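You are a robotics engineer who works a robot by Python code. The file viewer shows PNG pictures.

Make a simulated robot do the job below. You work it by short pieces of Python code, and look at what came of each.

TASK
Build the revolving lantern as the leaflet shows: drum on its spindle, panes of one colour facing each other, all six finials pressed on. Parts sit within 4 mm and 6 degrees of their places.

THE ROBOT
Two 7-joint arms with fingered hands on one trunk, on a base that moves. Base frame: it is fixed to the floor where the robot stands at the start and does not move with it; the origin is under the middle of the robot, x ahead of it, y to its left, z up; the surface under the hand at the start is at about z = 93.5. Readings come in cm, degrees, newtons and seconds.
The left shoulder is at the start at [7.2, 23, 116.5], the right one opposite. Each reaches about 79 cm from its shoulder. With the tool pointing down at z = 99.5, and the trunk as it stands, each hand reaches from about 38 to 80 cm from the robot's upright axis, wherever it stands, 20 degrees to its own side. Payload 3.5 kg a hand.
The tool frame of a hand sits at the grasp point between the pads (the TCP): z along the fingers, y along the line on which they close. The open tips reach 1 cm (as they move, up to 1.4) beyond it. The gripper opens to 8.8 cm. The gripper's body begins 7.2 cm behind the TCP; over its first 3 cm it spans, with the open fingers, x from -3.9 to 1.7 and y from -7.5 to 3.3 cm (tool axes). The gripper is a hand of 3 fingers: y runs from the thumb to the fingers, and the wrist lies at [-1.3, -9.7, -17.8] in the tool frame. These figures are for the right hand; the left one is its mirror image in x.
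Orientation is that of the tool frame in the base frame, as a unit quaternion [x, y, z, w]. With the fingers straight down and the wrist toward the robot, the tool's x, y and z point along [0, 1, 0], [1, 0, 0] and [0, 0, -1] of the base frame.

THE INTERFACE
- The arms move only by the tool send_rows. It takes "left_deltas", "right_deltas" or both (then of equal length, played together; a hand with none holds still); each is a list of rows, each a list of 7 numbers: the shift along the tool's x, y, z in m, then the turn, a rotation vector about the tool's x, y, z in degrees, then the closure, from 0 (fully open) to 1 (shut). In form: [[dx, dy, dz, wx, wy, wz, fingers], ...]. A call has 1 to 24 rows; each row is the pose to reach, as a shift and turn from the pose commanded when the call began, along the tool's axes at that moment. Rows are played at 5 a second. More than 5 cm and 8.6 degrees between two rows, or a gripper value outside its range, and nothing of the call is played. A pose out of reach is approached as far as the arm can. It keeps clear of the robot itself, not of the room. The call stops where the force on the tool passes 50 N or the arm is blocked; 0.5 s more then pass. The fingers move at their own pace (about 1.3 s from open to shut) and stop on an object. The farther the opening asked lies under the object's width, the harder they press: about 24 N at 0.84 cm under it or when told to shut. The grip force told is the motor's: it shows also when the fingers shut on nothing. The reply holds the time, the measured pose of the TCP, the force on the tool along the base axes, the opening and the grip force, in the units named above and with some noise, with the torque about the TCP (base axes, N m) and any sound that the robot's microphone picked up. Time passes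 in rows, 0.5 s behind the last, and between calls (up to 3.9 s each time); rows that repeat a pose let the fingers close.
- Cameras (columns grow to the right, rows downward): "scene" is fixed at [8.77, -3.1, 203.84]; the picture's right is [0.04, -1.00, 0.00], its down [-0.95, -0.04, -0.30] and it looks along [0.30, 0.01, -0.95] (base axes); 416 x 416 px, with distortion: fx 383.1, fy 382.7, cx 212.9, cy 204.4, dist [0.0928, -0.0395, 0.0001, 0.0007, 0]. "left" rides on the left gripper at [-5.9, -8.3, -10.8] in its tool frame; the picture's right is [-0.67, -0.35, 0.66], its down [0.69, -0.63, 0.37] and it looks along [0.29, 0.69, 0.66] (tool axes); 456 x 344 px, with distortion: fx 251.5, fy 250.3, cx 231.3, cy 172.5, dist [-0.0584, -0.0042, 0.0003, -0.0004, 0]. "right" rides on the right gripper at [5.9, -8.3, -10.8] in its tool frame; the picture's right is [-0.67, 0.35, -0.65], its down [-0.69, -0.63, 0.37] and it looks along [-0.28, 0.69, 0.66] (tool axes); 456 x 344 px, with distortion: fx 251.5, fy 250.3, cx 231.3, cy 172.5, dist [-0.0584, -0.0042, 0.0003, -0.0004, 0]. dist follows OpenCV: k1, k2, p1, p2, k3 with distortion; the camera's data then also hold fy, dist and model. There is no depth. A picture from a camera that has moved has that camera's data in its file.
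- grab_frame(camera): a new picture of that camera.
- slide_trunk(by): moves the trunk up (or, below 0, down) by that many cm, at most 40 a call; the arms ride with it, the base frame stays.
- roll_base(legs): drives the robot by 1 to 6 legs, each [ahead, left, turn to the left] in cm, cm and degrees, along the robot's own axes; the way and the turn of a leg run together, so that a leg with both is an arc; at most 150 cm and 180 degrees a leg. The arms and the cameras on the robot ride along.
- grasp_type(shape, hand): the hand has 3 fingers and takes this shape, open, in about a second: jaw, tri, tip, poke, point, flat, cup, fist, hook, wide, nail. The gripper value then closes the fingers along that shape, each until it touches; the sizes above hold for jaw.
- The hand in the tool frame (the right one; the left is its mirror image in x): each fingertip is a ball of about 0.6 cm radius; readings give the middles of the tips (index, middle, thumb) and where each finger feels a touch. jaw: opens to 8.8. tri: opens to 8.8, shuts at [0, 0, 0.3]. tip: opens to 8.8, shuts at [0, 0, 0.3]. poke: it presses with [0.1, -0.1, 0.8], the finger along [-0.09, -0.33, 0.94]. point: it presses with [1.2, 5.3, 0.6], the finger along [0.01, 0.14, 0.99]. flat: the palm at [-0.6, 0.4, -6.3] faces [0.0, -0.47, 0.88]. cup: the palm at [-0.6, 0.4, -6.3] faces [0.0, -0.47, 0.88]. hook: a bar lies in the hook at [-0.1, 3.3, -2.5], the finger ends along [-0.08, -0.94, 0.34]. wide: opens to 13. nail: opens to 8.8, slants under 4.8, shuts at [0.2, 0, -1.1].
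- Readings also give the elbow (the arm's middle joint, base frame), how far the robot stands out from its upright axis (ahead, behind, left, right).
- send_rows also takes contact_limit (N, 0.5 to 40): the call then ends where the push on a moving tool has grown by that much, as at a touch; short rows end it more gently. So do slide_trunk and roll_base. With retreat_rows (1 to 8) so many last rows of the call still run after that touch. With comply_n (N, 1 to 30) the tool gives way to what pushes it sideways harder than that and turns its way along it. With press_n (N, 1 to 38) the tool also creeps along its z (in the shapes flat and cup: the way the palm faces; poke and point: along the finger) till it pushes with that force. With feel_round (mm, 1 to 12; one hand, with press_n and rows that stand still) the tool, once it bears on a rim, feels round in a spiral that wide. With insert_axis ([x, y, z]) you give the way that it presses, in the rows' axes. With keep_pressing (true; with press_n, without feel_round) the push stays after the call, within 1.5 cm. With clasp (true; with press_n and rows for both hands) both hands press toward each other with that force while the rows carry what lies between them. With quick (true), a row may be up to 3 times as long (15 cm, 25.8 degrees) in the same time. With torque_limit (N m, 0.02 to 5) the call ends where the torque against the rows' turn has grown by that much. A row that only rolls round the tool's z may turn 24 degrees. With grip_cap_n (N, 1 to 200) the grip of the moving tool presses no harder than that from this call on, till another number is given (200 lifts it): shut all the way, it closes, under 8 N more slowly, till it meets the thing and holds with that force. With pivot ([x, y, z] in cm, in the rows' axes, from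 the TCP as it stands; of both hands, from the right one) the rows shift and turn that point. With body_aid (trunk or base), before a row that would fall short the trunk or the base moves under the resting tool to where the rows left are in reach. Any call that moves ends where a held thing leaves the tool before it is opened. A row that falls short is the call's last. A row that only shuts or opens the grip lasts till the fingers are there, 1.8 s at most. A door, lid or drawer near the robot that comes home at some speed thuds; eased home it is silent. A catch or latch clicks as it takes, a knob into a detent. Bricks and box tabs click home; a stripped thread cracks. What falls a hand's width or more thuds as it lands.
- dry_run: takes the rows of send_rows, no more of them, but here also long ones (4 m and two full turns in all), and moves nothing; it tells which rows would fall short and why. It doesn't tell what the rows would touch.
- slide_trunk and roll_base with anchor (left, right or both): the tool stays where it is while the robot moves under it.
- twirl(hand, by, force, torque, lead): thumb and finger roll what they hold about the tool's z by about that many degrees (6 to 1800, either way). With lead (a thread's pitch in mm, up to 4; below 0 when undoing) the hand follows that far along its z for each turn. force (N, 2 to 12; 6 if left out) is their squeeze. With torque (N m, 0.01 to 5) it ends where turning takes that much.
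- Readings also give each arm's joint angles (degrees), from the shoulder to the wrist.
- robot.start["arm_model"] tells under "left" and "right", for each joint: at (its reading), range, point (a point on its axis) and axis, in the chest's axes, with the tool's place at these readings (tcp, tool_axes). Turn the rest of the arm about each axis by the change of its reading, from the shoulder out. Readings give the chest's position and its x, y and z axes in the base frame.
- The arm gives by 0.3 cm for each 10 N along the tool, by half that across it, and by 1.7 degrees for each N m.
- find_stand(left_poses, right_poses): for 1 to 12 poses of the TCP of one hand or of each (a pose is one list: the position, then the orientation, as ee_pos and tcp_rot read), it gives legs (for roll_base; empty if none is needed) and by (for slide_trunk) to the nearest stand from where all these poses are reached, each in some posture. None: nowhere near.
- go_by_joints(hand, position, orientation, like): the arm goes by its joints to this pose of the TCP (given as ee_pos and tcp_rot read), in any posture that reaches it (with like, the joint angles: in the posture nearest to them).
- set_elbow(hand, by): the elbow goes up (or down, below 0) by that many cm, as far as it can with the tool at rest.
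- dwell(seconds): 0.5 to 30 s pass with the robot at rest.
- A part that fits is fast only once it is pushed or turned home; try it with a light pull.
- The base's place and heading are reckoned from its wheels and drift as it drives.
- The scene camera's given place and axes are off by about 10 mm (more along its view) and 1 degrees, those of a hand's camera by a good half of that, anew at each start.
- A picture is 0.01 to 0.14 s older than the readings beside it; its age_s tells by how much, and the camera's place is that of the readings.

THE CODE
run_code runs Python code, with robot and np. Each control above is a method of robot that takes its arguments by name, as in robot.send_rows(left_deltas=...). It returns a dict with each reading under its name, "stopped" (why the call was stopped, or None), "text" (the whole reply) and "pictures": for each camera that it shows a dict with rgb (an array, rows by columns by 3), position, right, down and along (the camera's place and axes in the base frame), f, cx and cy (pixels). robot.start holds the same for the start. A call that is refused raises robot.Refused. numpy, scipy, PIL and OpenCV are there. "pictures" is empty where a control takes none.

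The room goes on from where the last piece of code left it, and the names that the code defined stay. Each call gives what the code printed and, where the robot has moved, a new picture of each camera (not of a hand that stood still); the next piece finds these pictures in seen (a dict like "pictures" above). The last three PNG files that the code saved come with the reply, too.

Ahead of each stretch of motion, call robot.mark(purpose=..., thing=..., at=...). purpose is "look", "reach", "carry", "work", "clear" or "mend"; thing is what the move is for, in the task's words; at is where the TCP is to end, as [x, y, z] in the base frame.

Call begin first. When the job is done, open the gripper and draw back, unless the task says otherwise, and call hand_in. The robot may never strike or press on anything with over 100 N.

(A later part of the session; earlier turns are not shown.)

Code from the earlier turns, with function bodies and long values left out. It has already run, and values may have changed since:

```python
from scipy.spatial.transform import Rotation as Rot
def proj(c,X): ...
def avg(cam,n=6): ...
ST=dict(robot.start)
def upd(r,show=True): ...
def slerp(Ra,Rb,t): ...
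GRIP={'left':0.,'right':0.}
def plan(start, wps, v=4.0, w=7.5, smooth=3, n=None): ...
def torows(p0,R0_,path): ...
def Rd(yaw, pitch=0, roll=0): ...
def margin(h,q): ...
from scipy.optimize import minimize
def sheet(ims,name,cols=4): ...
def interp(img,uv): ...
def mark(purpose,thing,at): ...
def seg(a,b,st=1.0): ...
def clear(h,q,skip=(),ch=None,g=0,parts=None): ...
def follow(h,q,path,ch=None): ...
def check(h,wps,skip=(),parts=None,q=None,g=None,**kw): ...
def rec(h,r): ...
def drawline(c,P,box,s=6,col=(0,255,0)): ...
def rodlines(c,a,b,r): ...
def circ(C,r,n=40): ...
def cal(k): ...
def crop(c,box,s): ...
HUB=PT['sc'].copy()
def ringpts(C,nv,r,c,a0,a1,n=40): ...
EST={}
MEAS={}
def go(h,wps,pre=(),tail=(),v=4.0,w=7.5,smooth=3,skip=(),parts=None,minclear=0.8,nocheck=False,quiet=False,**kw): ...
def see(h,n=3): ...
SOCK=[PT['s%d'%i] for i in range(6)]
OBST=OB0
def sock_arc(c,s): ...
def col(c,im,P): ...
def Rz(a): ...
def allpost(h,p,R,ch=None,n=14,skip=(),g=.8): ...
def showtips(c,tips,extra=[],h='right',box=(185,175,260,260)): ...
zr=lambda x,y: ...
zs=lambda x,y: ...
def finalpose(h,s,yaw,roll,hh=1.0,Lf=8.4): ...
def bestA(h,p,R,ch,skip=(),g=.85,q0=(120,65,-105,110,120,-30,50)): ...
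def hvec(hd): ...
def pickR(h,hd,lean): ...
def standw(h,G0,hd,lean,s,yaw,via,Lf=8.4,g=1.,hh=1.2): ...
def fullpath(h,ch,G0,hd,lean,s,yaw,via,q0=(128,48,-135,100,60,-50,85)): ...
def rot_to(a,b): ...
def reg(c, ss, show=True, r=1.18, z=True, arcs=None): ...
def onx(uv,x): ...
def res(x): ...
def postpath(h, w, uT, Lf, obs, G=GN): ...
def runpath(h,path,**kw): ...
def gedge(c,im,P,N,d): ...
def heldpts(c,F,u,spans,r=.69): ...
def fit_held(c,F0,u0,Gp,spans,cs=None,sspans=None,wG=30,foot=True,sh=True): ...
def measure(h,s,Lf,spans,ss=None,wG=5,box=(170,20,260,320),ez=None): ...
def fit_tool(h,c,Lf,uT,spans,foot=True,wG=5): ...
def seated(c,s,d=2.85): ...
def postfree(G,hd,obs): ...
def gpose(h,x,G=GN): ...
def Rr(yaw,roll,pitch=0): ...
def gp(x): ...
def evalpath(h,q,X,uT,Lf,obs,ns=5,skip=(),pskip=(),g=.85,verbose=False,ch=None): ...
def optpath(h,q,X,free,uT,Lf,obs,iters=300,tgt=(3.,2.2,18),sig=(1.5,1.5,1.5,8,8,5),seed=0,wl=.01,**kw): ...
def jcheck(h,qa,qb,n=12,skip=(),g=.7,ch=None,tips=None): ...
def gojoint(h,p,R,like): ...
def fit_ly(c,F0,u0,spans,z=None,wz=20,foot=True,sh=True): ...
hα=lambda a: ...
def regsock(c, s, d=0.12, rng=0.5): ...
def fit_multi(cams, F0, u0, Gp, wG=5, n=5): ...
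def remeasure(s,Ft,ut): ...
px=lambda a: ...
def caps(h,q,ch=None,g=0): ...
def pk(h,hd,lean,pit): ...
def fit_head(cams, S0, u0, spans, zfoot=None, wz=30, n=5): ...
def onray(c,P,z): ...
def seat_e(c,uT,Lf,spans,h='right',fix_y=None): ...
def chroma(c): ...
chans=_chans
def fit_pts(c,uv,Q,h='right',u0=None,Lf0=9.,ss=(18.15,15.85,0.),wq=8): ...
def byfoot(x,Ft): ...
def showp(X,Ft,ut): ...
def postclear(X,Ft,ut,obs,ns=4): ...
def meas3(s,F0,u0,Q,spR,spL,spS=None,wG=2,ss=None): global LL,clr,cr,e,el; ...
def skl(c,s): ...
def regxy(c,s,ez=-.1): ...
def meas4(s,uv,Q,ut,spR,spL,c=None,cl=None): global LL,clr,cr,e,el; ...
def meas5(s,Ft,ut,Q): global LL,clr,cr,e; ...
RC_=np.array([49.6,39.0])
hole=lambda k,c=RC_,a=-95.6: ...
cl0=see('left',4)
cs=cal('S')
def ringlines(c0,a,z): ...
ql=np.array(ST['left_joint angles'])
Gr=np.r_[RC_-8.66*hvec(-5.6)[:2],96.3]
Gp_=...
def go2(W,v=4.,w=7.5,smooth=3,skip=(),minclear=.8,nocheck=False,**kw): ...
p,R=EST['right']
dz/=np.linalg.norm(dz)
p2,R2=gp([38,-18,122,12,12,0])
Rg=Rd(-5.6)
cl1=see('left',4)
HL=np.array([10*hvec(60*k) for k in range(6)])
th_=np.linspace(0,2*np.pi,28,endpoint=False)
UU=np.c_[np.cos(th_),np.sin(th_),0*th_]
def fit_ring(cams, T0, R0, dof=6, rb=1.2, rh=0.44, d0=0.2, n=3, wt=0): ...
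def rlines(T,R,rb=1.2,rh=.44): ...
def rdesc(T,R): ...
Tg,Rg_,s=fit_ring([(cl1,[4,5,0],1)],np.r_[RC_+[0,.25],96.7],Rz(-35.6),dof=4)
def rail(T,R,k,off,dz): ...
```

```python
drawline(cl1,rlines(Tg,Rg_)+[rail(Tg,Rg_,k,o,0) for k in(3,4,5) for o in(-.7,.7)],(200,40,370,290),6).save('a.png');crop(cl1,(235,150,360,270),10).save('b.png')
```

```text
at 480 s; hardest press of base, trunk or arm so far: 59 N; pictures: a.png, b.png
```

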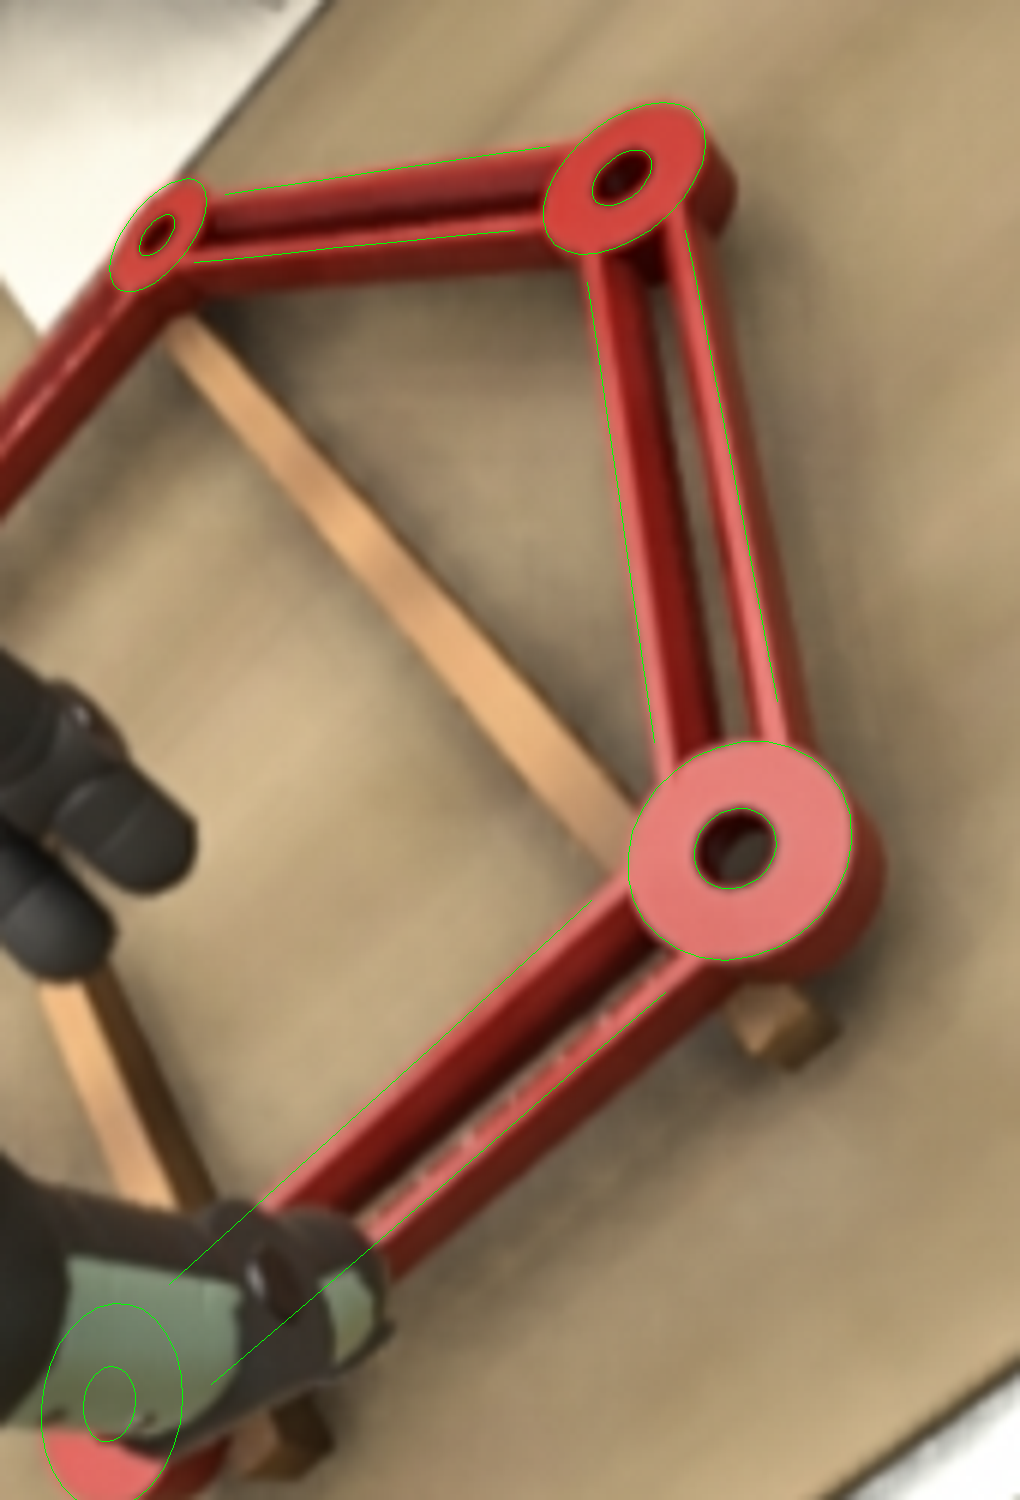

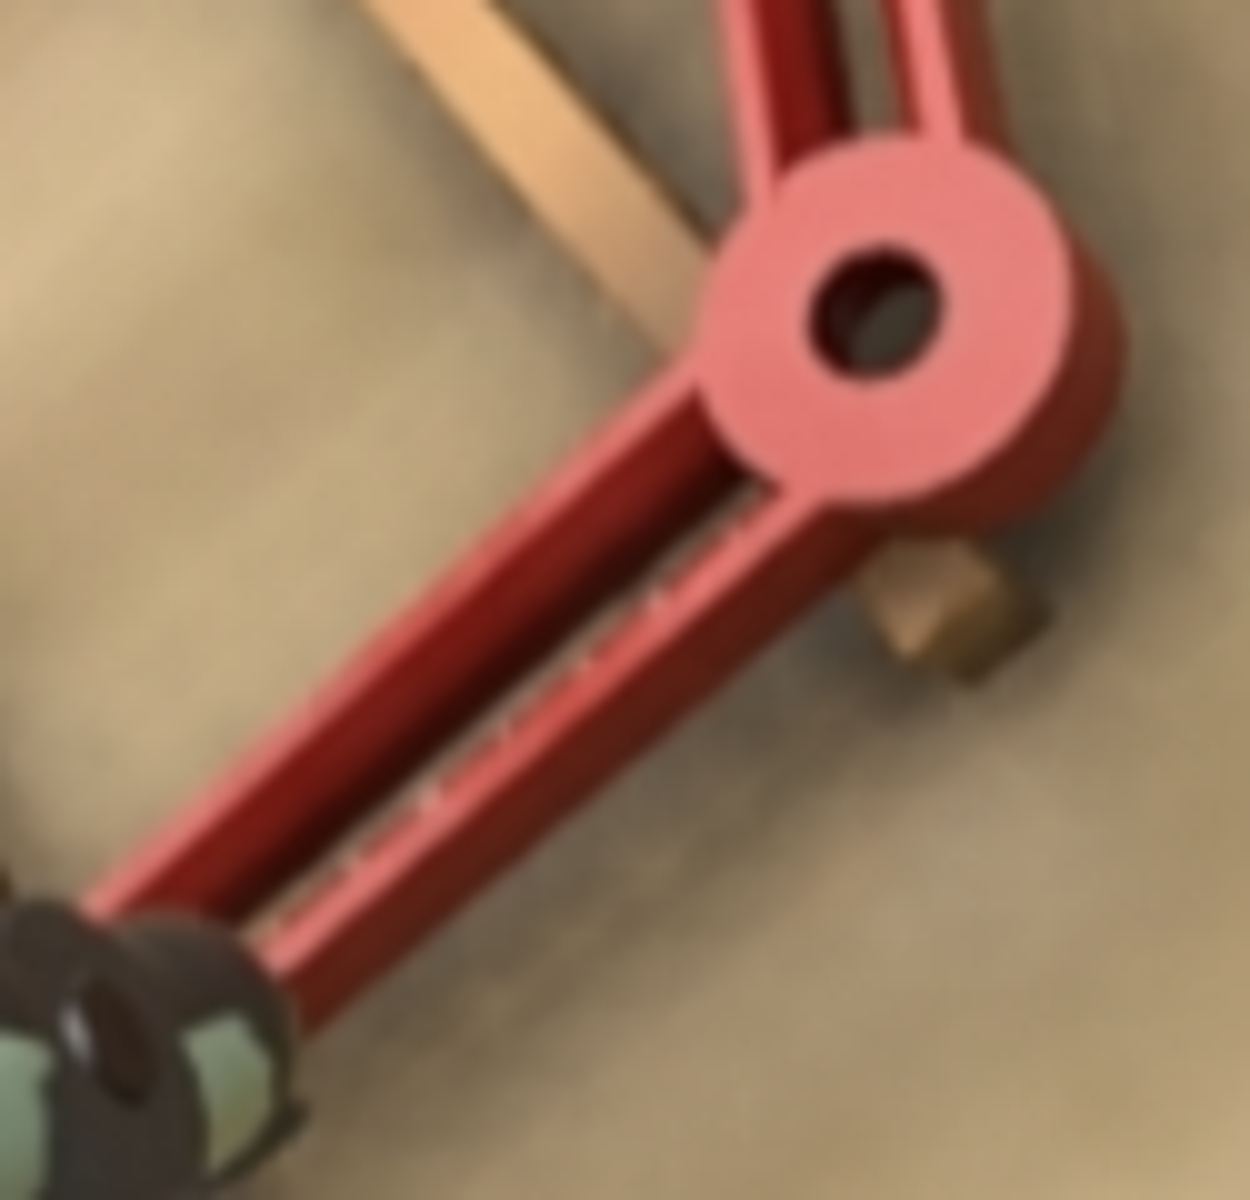

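```python
Gs=Tg+Rg_@(HL[3]+HL[4])/2-[0,0,.6];yw=np.degrees(np.arctan2(Rg_[1,0],Rg_[0,0]))+30;RG=Rd(yw,10);GJ=np.array([.15,-.1,.36]);pG=Gs-RG@GJ;print(Gs,yw,pG,RG[:,1])
EST['left']=MEAS['left']
r=go('left',[(pG+[0,0,1.6],RG,.6,1.),(pG,RG,.66,.5)],w=4,smooth=2,skip=('table',),contact_limit=3)
c=see('left',4);T1,R1,s=fit_ring([(c,[4,5,0],1)],Tg,Rg_,dof=4);p,R=MEAS['left'];print(rdesc(T1,R1),'bar in tool',R.T@(T1+R1@(HL[3]+HL[4])/2-[0,0,.6]-p),r['left_fingertips'])
drawline(c,rlines(T1,R1),(150,0,400,320),4).save('a.png')
```

```text
[41.02 40.17 95.97] -5.645595090794096 [41.04 40.02 96.35] [ 0.98 -0.1   0.17]
plan 7 rows, clear (np.float64(3.6), 'thumb2', 'edge') margin 33 dq 6
 t 482.4 stop: - | at [40.8  40.14 96.43] err [-0.24  0.12  0.09] F [-0.4, 0.4, -0.6] open 2.82 gf 0.1 touch None
(array([49.52, 39.41, 96.61]), 'yaw -35.62', 'tilt', array([0., 0.])) bar in tool [0.13 0.01 0.43] [[-0.44, 2.12, 0.39], [0.99, 2.11, 0.35], [0.02, -2.14, 0.3]]
at 482 s; hardest press of base, trunk or arm so far: 59 N; pictures: scene, left, a.png
```

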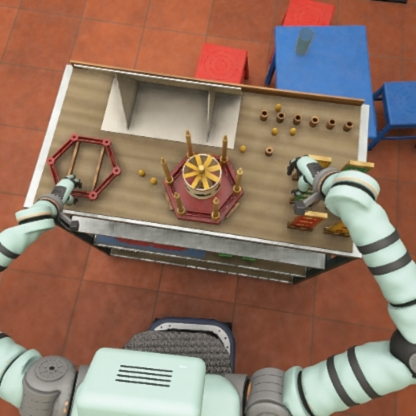

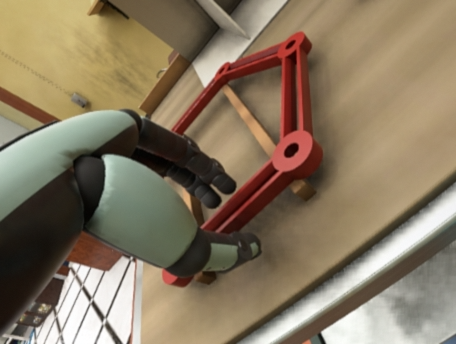

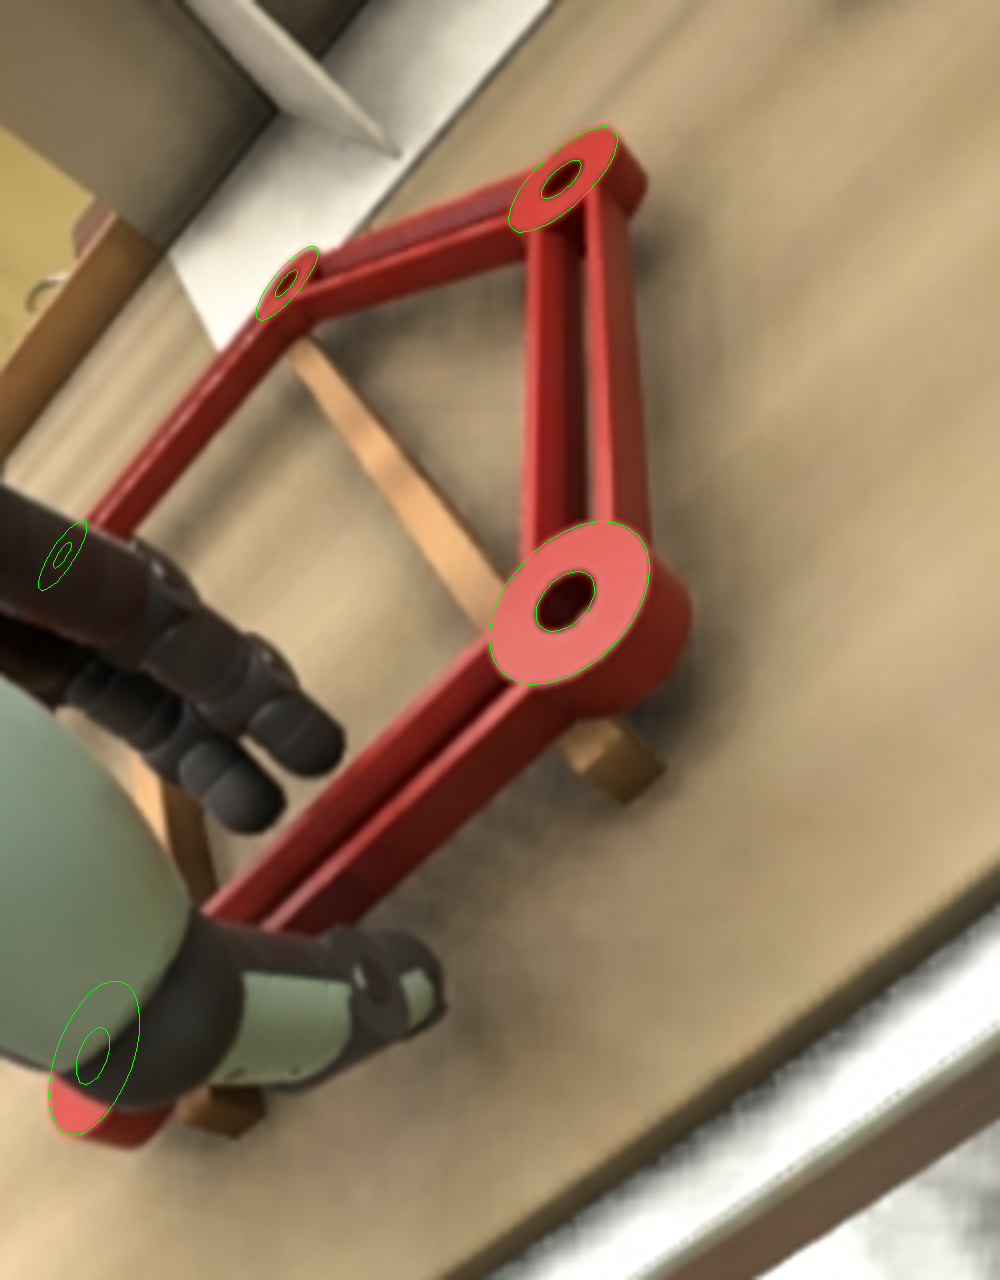

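```python
p,R=EST['left'];R=RG
r=go('left',[(p-[0,0,.1],R,.72)],tail=(.8,.9,1.,1.,1.,1.,1.,1.,1.),smooth=1,nocheck=True,grip_cap_n=18)
c2=see('left',4);T1,R1,s=fit_ring([(c2,[4,5,0],1)],T1,R1,dof=6);p,R=MEAS['left'];print(rdesc(T1,R1),r['left_fingertips'],r.get('left_mean force'))
for P in r['left_touch']:
    if P: print((R1.T@(p+R@np.array(P)-T1)).round(2)[2],end=' ')
drawline(c2,rlines(T1,R1),(150,0,400,320),3).save('a.png')
```

```text
t 485.1 stop: - | at [40.88 40.18 96.32] err [-0.08  0.12  0.05] F [-0.3, 0.1, -0.3] open 1.45 gf 17.7 touch [[-0.56, 0.89, 0.19], [0.83, 0.98, 0.16], [0.0, -0.6, 0.13]]
(array([49.67, 39.4 , 96.67]), 'yaw -35.67', 'tilt', array([0.01, 0.06])) [[-0.54, 1.22, 0.26], [0.88, 1.27, 0.21], [-0.03, -1.02, 0.06]] [0.02, 0.07, -0.13]
-0.38 -0.33 -0.58
at 485 s; hardest press of base, trunk or arm so far: 59 N; pictures: scene, left, a.png
```

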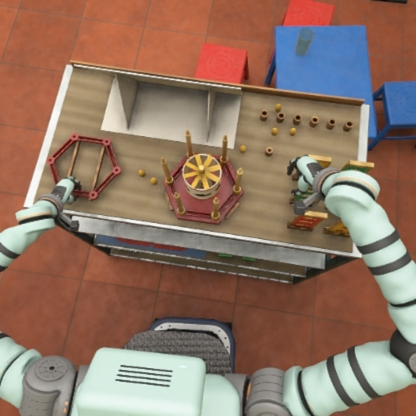

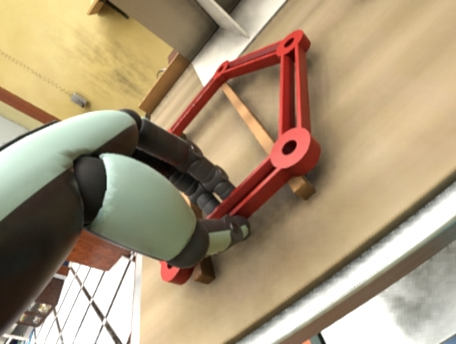

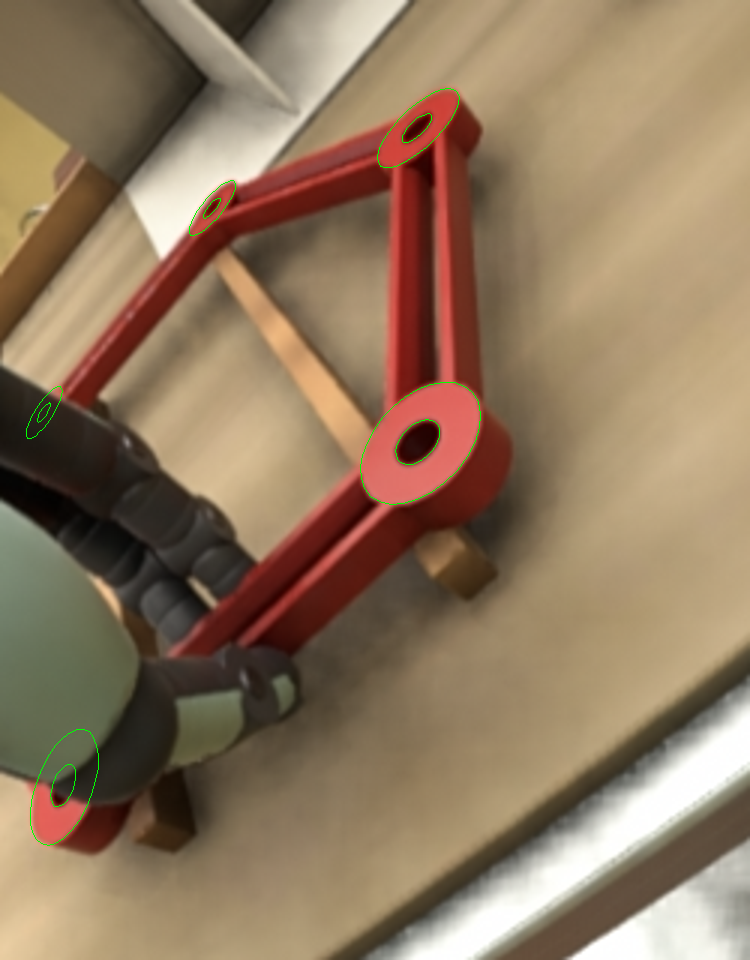

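```python
p,R=EST['left'];R=RG;mark('carry','top ring',[36.4,3.8,112.9])
r=go('left',[(p+[0,0,.8],R,1.,.3),(p+[0,0,4],R,1.,.9)],smooth=2,nocheck=True)
c3=see('left',4);p,R=MEAS['left'];T2,R2,s=fit_ring([(c3,[4,5,0],1)],T1+[0,0,4],R1,dof=6,d0=.3);print(rdesc(T2,R2),s,r['left_fingertips'],r.get('left_mean force'))
drawline(c3,rlines(T2,R2),(150,0,400,320),3).save('a.png')
```

```text
t 487.0 stop: - | at [ 40.95  39.99 100.3 ] err [ 0.02 -0.11  0.01] F [0.3, 0.0, -1.4] open 1.5 gf 17.8 touch [[-0.52, 0.85, 0.17], [0.92, 0.86, 0.2], [-0.01, -0.57, 0.26]]
(array([ 49.77,  39.22, 100.5 ]), 'yaw -35.63', 'tilt', array([ 0.89, -0.16])) 36.312057280064835 [[-0.54, 1.22, 0.26], [0.87, 1.3, 0.19], [-0.03, -1.02, 0.06]] None
at 487 s; hardest press of base, trunk or arm so far: 59 N; pictures: scene, left, a.png
```

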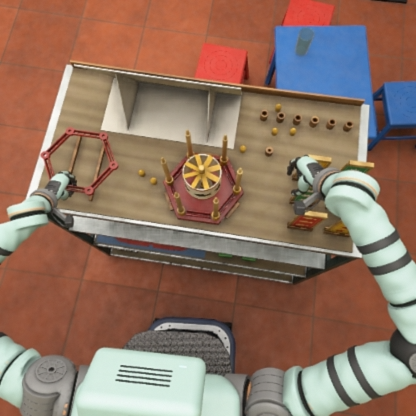

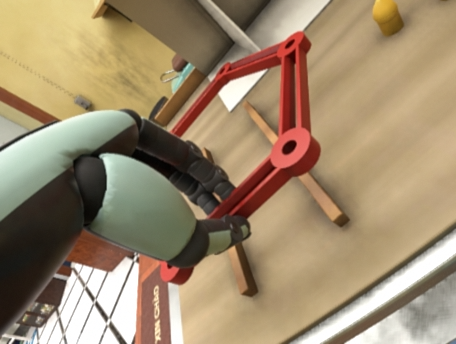

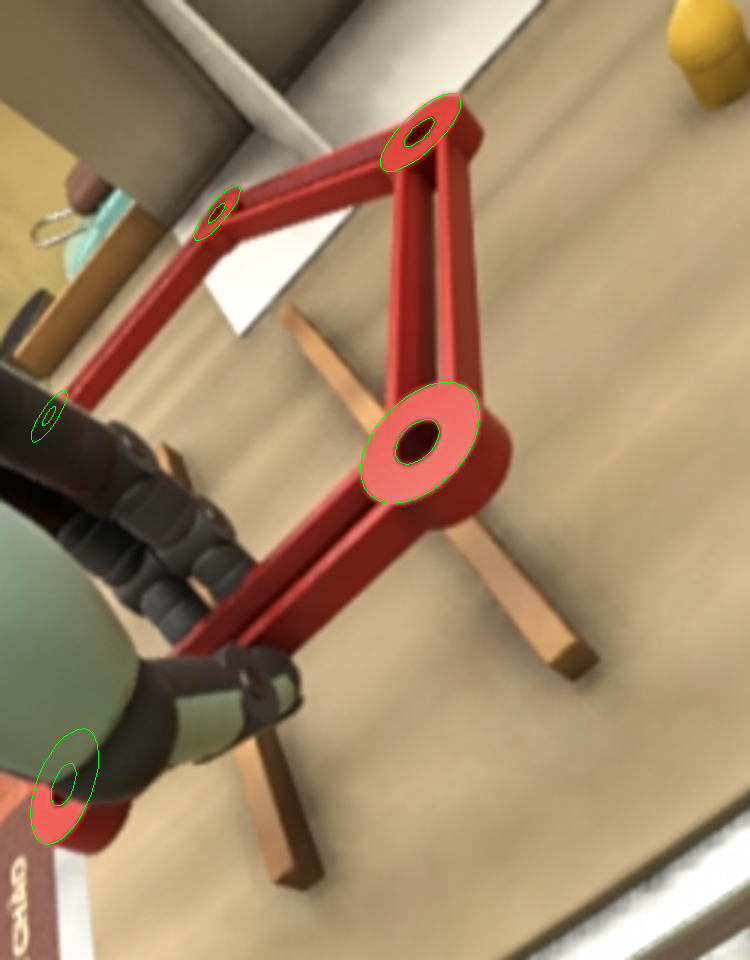

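```python
p,R=MEAS['left'];Tt=R.T@(T2-p);Rt=R.T@R2
def ringpose(T,Rw): Rn=Rw@Rt.T;return np.array(T)-Rn@Tt,Rn
CEN=np.mean([SOCK[k] for k in range(6)],0)[:2];RW=Rz(-35.6);print(CEN)
wp=[ringpose([47,35,111],RW)+(1.,),ringpose([45.5,24,119.5],RW)+(1.,),ringpose([45,9,119.5],RW)+(1.,),ringpose([*(CEN+[0,.2]),117.2],RW)+(1.,1.2)]
path=plan((*EST['left'],1.),wp,v=2.2,w=5);RP=np.concatenate([seg(HL[k],HL[(k+1)%6]) for k in range(6)])-[0,0,.6]
print(min((round(np.linalg.norm((p_+R_@Tt+RP@(R_@Rt).T)[:,None]-O[None],axis=2).min(),1),n) for p_,R_,g in path for n,O in OBST.items()),len(path))
r=go('left',wp,v=2.2,w=5,skip=('table',),minclear=1.5)
c4=see('left',4);cr=see('right',4);cs=cal('S');cs['rgb']=avg('scene',6)['rgb'];p,R=MEAS['left'];print(r['left_joint angles'],r['left_fingertips'])
T3,R3,s=fit_ring([(c4,[4,5,0],1)],p+R@Tt,R@Rt,dof=6,d0=.3);print(rdesc(T3,R3),s)
drawline(c4,rlines(T3,R3)+sum([seated(c4,k,2.6) for k in range(6)],[]),(150,0,456,344),4).save('a.png')
```

```text
[45.05  2.92]
(np.float64(2.3), 'q0') 26
plan 26 rows, clear (np.float64(2.9), 'fing2', 'q3') margin 27 dq 4
 t 494.0 stop: - | at [ 36.36   3.97 116.82] err [ 0.12  0.08 -0.04] F [-0.2, -0.2, -0.7] open 1.49 gf 18.3 touch [[-0.62, 0.88, 0.24], [0.9, 0.87, 0.22], [-0.03, -0.57, 0.18]]
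[112.1, 35.1, -60.7, 97.7, 101.3, -118.0, 117.4] [[-0.54, 1.22, 0.26], [0.95, 1.19, 0.19], [-0.03, -1.02, 0.06]]
(array([ 45.14,   3.22, 117.15]), 'yaw -35.50', 'tilt', array([0.29, 0.17])) 37.177149985535976
at 494 s; hardest press of base, trunk or arm so far: 59 N; pictures: scene, left, a.png
```

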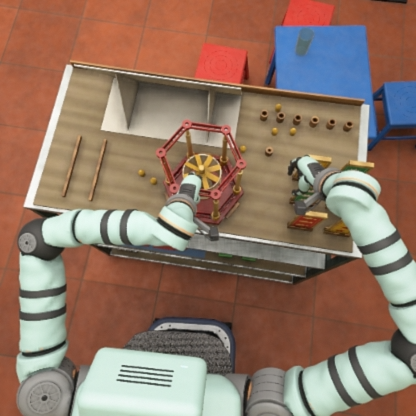

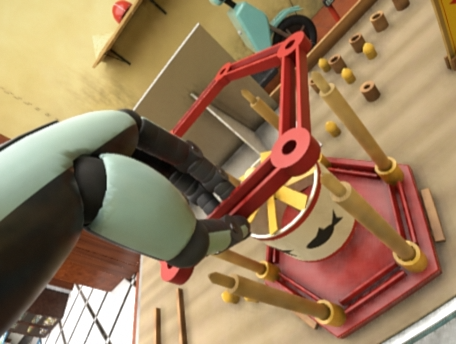

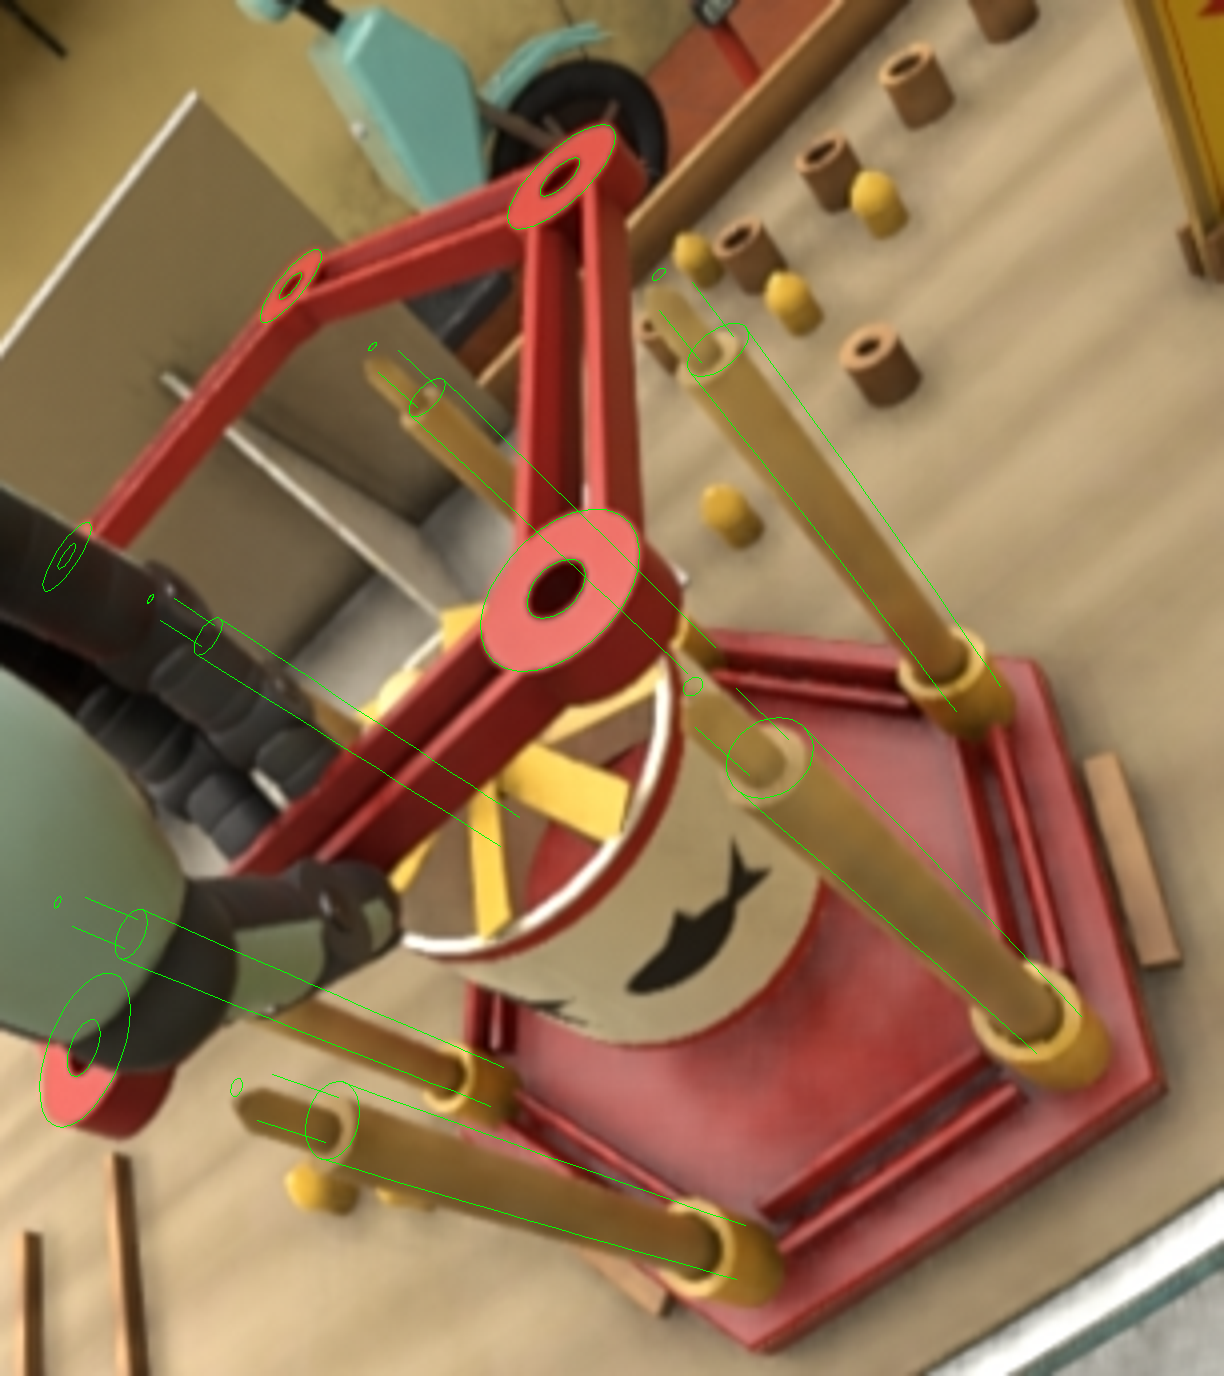

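```python
def fit_top(cams,s,d=.07,P0=None,dz=0):
    # xy of a post's shoulder, from the sides of shaft and pin near the top and the shoulder's rim
    ims=[chans(c) for c in cams];S0=SOCK[s]+[0,0,13.15+dz] if P0 is None else P0;z=np.array([0,0,1.])
    def f(x,m):
        S=S0+[x[0],x[1],0];t=0
        for c,im in zip(cams,ims):
            dd=m*d*max(1,np.linalg.norm(S-c['position'])/20)
            for P,N in heldpts(c,S,z,[(-2.5,-.2,.69),(.6,1.5,.4)])+[ringpts(S,z,.69,c,-80,80,16)]: t+=gedge(c,im,P,N,dd).mean()
        return -t
    g=np.arange(-.45,.46,.09);x0=np.array(min(([a,b] for a in g for b in g),key=lambda x:f(x,1.3)))
    x=minimize(f,x0,args=(1,),method='Nelder-Mead',options=dict(initial_simplex=np.r_[[x0],x0+np.eye(2)*.05],xatol=3e-3)).x;return S0+[x[0],x[1],0]
cLr,eL=reg(c4,[3,4,5],arcs=[sock_arc(c4,k) for k in(3,4,5)]);cRr,eR=reg(cr,[4,5],arcs=[sock_arc(cr,k) for k in(4,5)])
TOP={}
for k,cams in{0:[cLr,cRr],1:[cRr,cs],2:[cRr,cs],3:[cLr],4:[cLr,cRr],5:[cLr,cRr]}.items():
    TOP[k]=fit_top(cams,k);print(k,(TOP[k]-SOCK[k])[:2].round(2),'hole-pin',(T3-eL+R3@HL[k]-TOP[k]).round(2))
Ts,Rs,s=fit_ring([(cs,[0,1,2,3,5],1)],T3-eL,R3,dof=4,d0=.25);print('scene',rdesc(Ts,Rs),'left',rdesc(T3-eL,R3))
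def topl(c,S): return rodlines(c,S-[0,0,2.5],S,.69)+rodlines(c,S,S+[0,0,1.55],.4)+[circ(S,.69),circ(S+[0,0,2.2],.15)]
drawline(cLr,sum([topl(cLr,TOP[k]) for k in(0,3,4,5)],[]),(190,50,380,310),5).save('a.png')
drawline(cRr,sum([topl(cRr,TOP[k]) for k in range(6)],[])+rlines(T3-eL,R3),(0,0,200,200),6).save('b.png')
drawline(cs,sum([topl(cs,TOP[k]) for k in range(6)],[])+rlines(T3-eL,R3),(150,115,250,225),11).save('c.png')
```

```text
reg [-0.08  0.19  0.01] 41.4
  reg [-0.06  0.34 -0.07] 26.6
0 [0.08 0.16] hole-pin [ 0.11 -0.05  5.15]
1 [-0.15  0.1 ] hole-pin [0.33 0.03 5.11]
2 [-0.36 -0.29] hole-pin [0.49 0.42 5.14]
3 [-0.06  0.01] hole-pin [0.18 0.09 5.2 ]
4 [-0.   -0.03] hole-pin [0.16 0.1  5.23]
5 [0.1  0.09] hole-pin [ 0.09 -0.01  5.21]
scene (array([ 45.34,   2.96, 117.48]), 'yaw -35.37', 'tilt', array([0.29, 0.17])) left (array([ 45.21,   3.02, 117.14]), 'yaw -35.50', 'tilt', array([0.29, 0.17]))
at 494 s; hardest press of base, trunk or arm so far: 59 N; pictures: a.png, b.png, c.png
```

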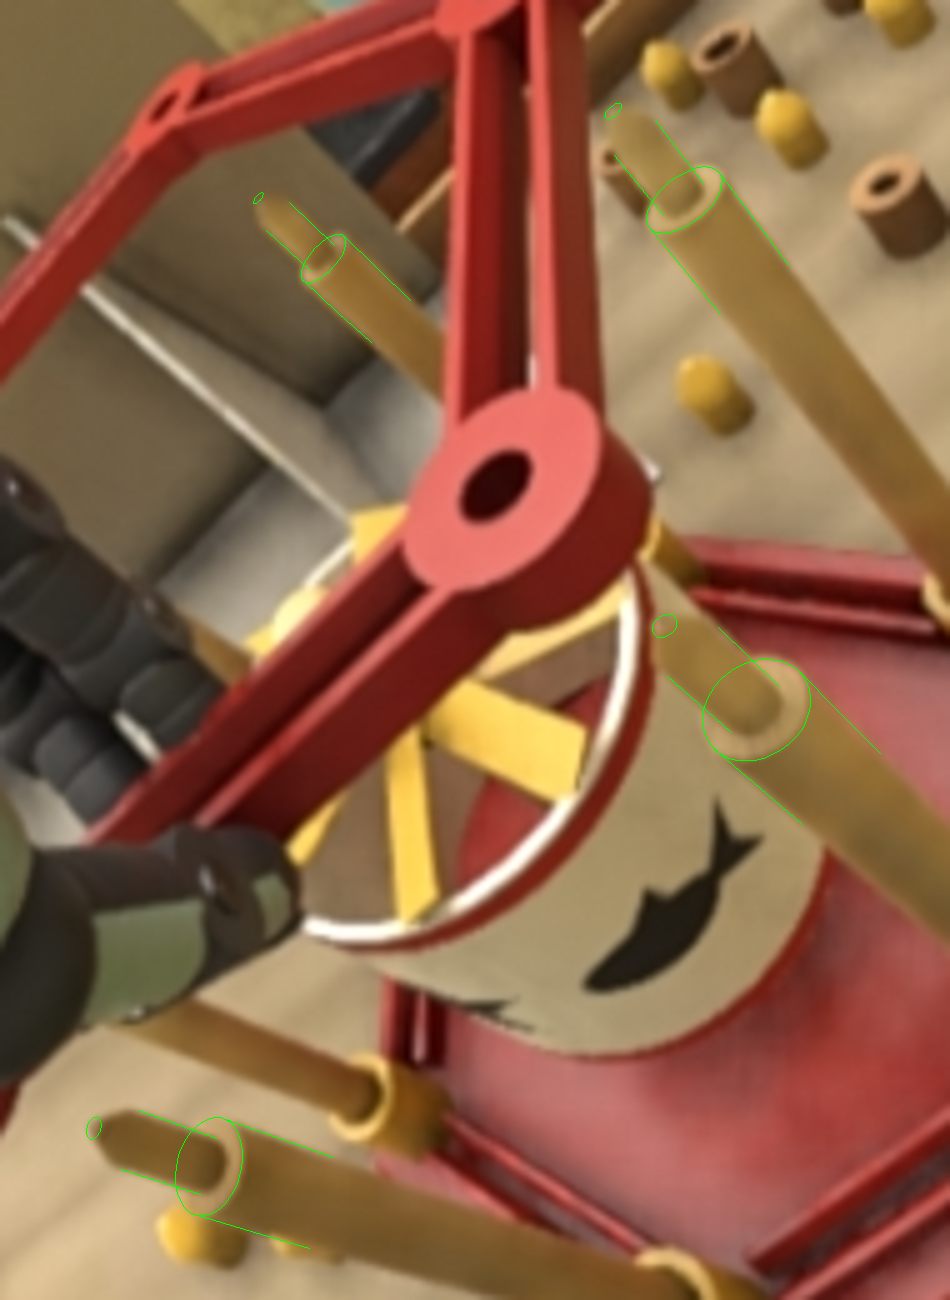

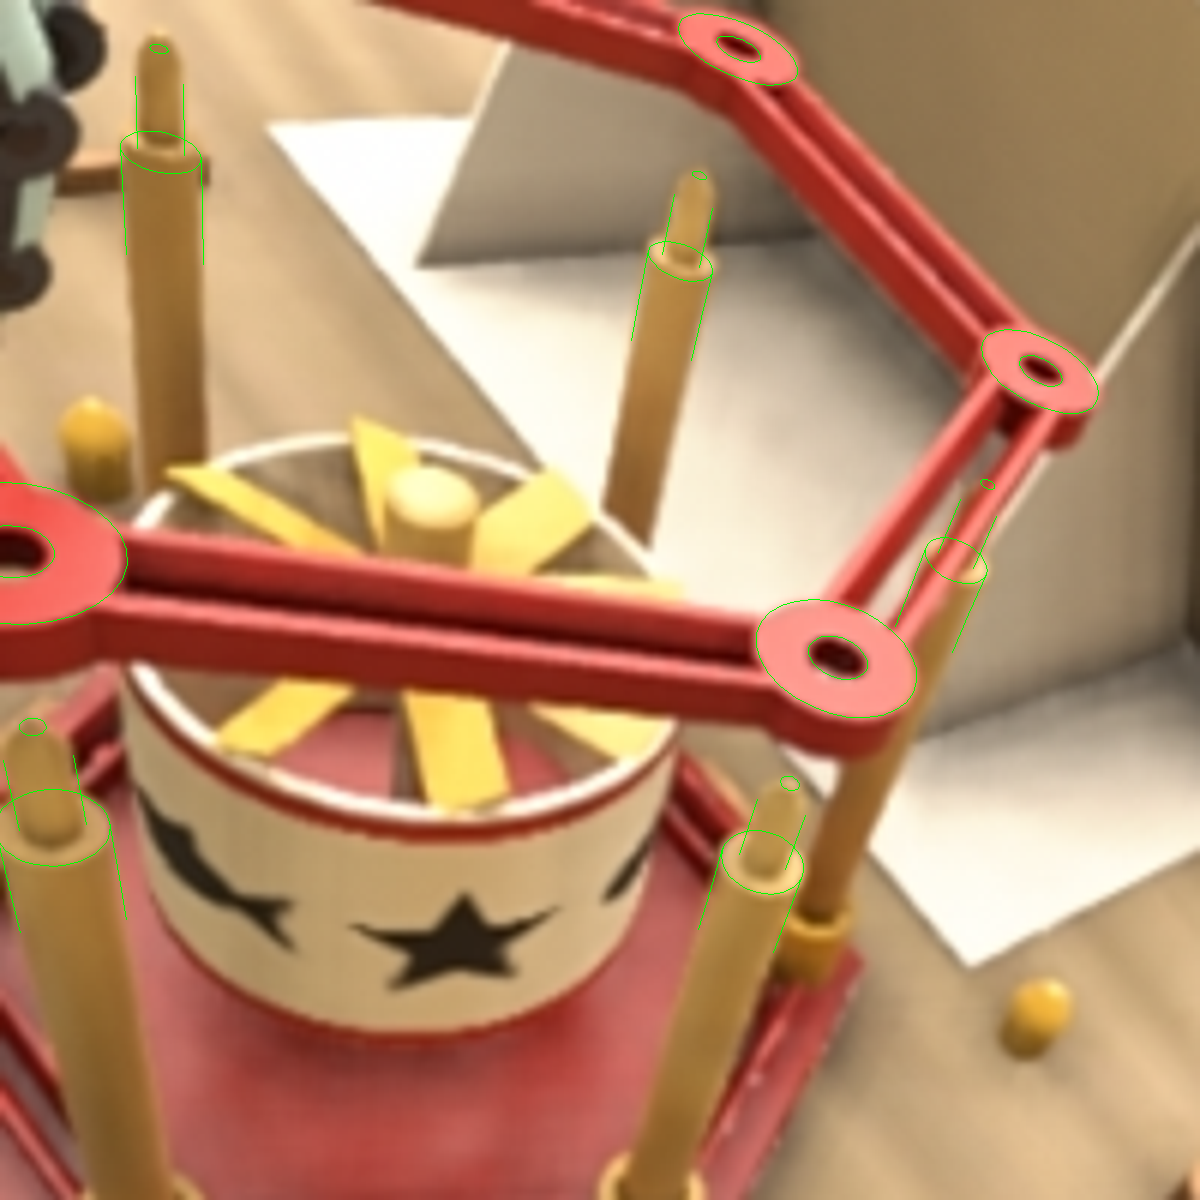

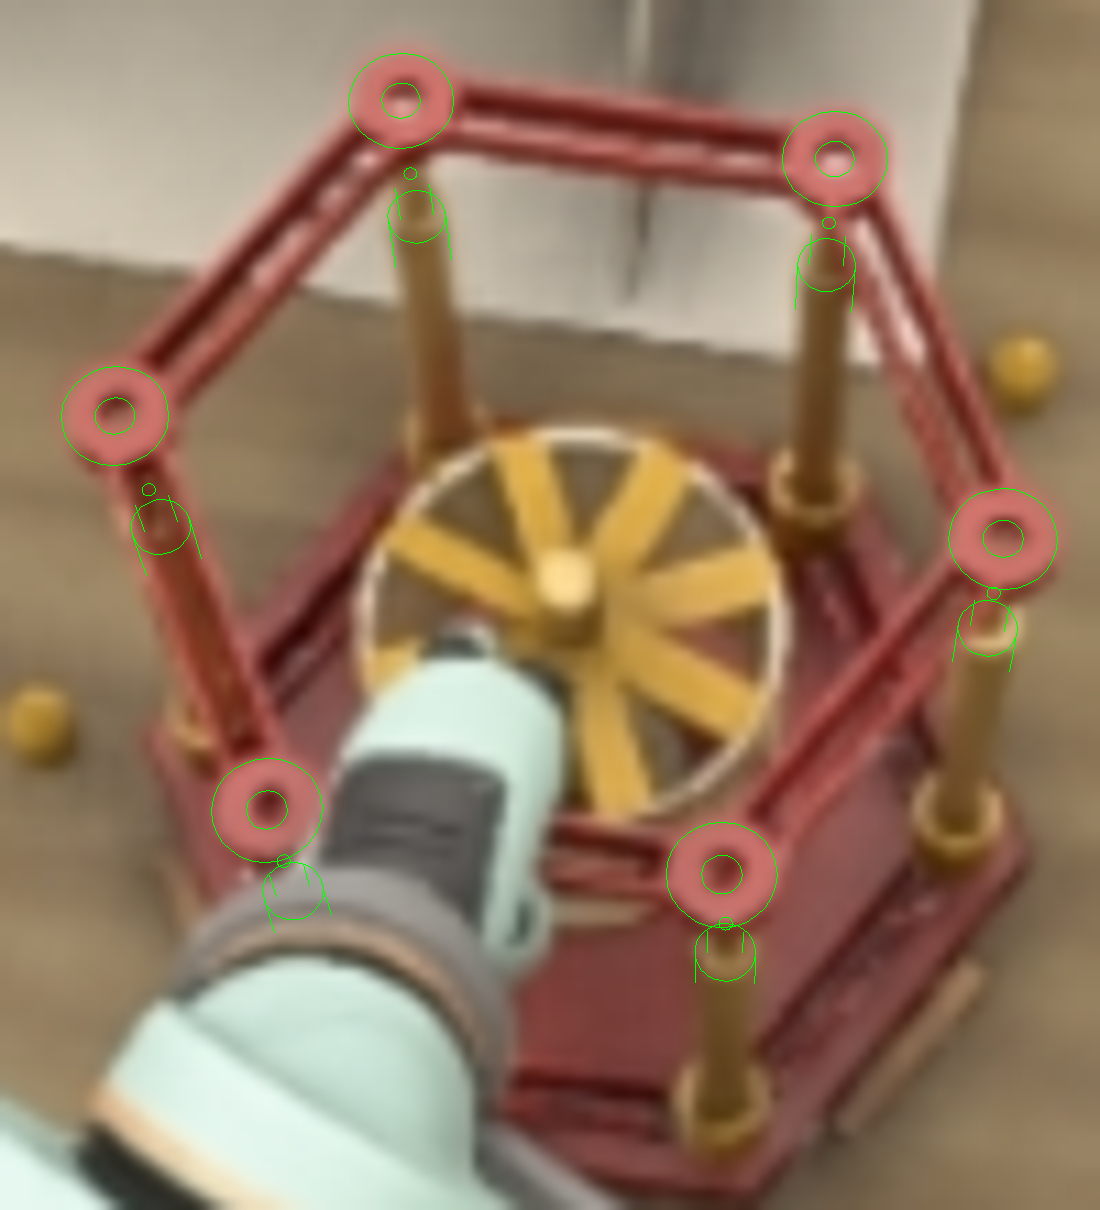

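```python
p,R=MEAS['left'];Tt=R.T@(T3-p);Rt=R.T@R3;EST['left']=(p-eL,R)
tg=CEN+[0,.04];mark('work','top ring',ringpose([*tg,113.17],RW)[0])
r=go('left',[ringpose([*tg,115.8],RW)+(1.,.5),ringpose([*tg,114.4],RW)+(1.,.22)],smooth=1,w=1,skip=('table',),contact_limit=2.5)
def ringnow():
    global c4,cLr,eL,cs
    c4=see('left',4);p,R=MEAS['left'];cLr,eL=reg(c4,[3,4,5],arcs=[sock_arc(c4,k) for k in(3,4,5)]);T,Rw,s=fit_ring([(cLr,[4,5,0],1)],p-eL+R@Tt,R@Rt,dof=6,d0=.3);print(rdesc(T,Rw),round(s,1));cs=cal('S');cs['rgb']=avg('scene',6)['rgb'];return T,Rw
T4,R4=ringnow();cr=see('right',4)
drawline(cLr,rlines(T4,R4),(150,0,400,320),3).save('a.png');crop(cr,(0,0,200,200),5).save('b.png');crop(cs,(150,115,250,225),9).save('c.png')
```

```text
plan 10 rows, clear (np.float64(3.6), 'fing2', 'q3') margin 44 dq 2
 t 496.5 stop: - | at [ 36.01   4.04 114.18] err [-0.26  0.31  0.15] F [0.1, -0.2, -1.6] open 1.34 gf 18.3 touch [[-0.39, 0.8, 0.16], [0.93, 0.81, 0.14], [-0.09, -0.65, 0.26]]
  reg [-0.19  0.21 -0.07] 42.0
(array([ 44.92,   3.14, 114.57]), 'yaw -35.38', 'tilt', array([ 0.07, -0.28])) 36.7
at 496 s; hardest press of base, trunk or arm so far: 59 N; pictures: scene, left, a.png, b.png, c.png
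```

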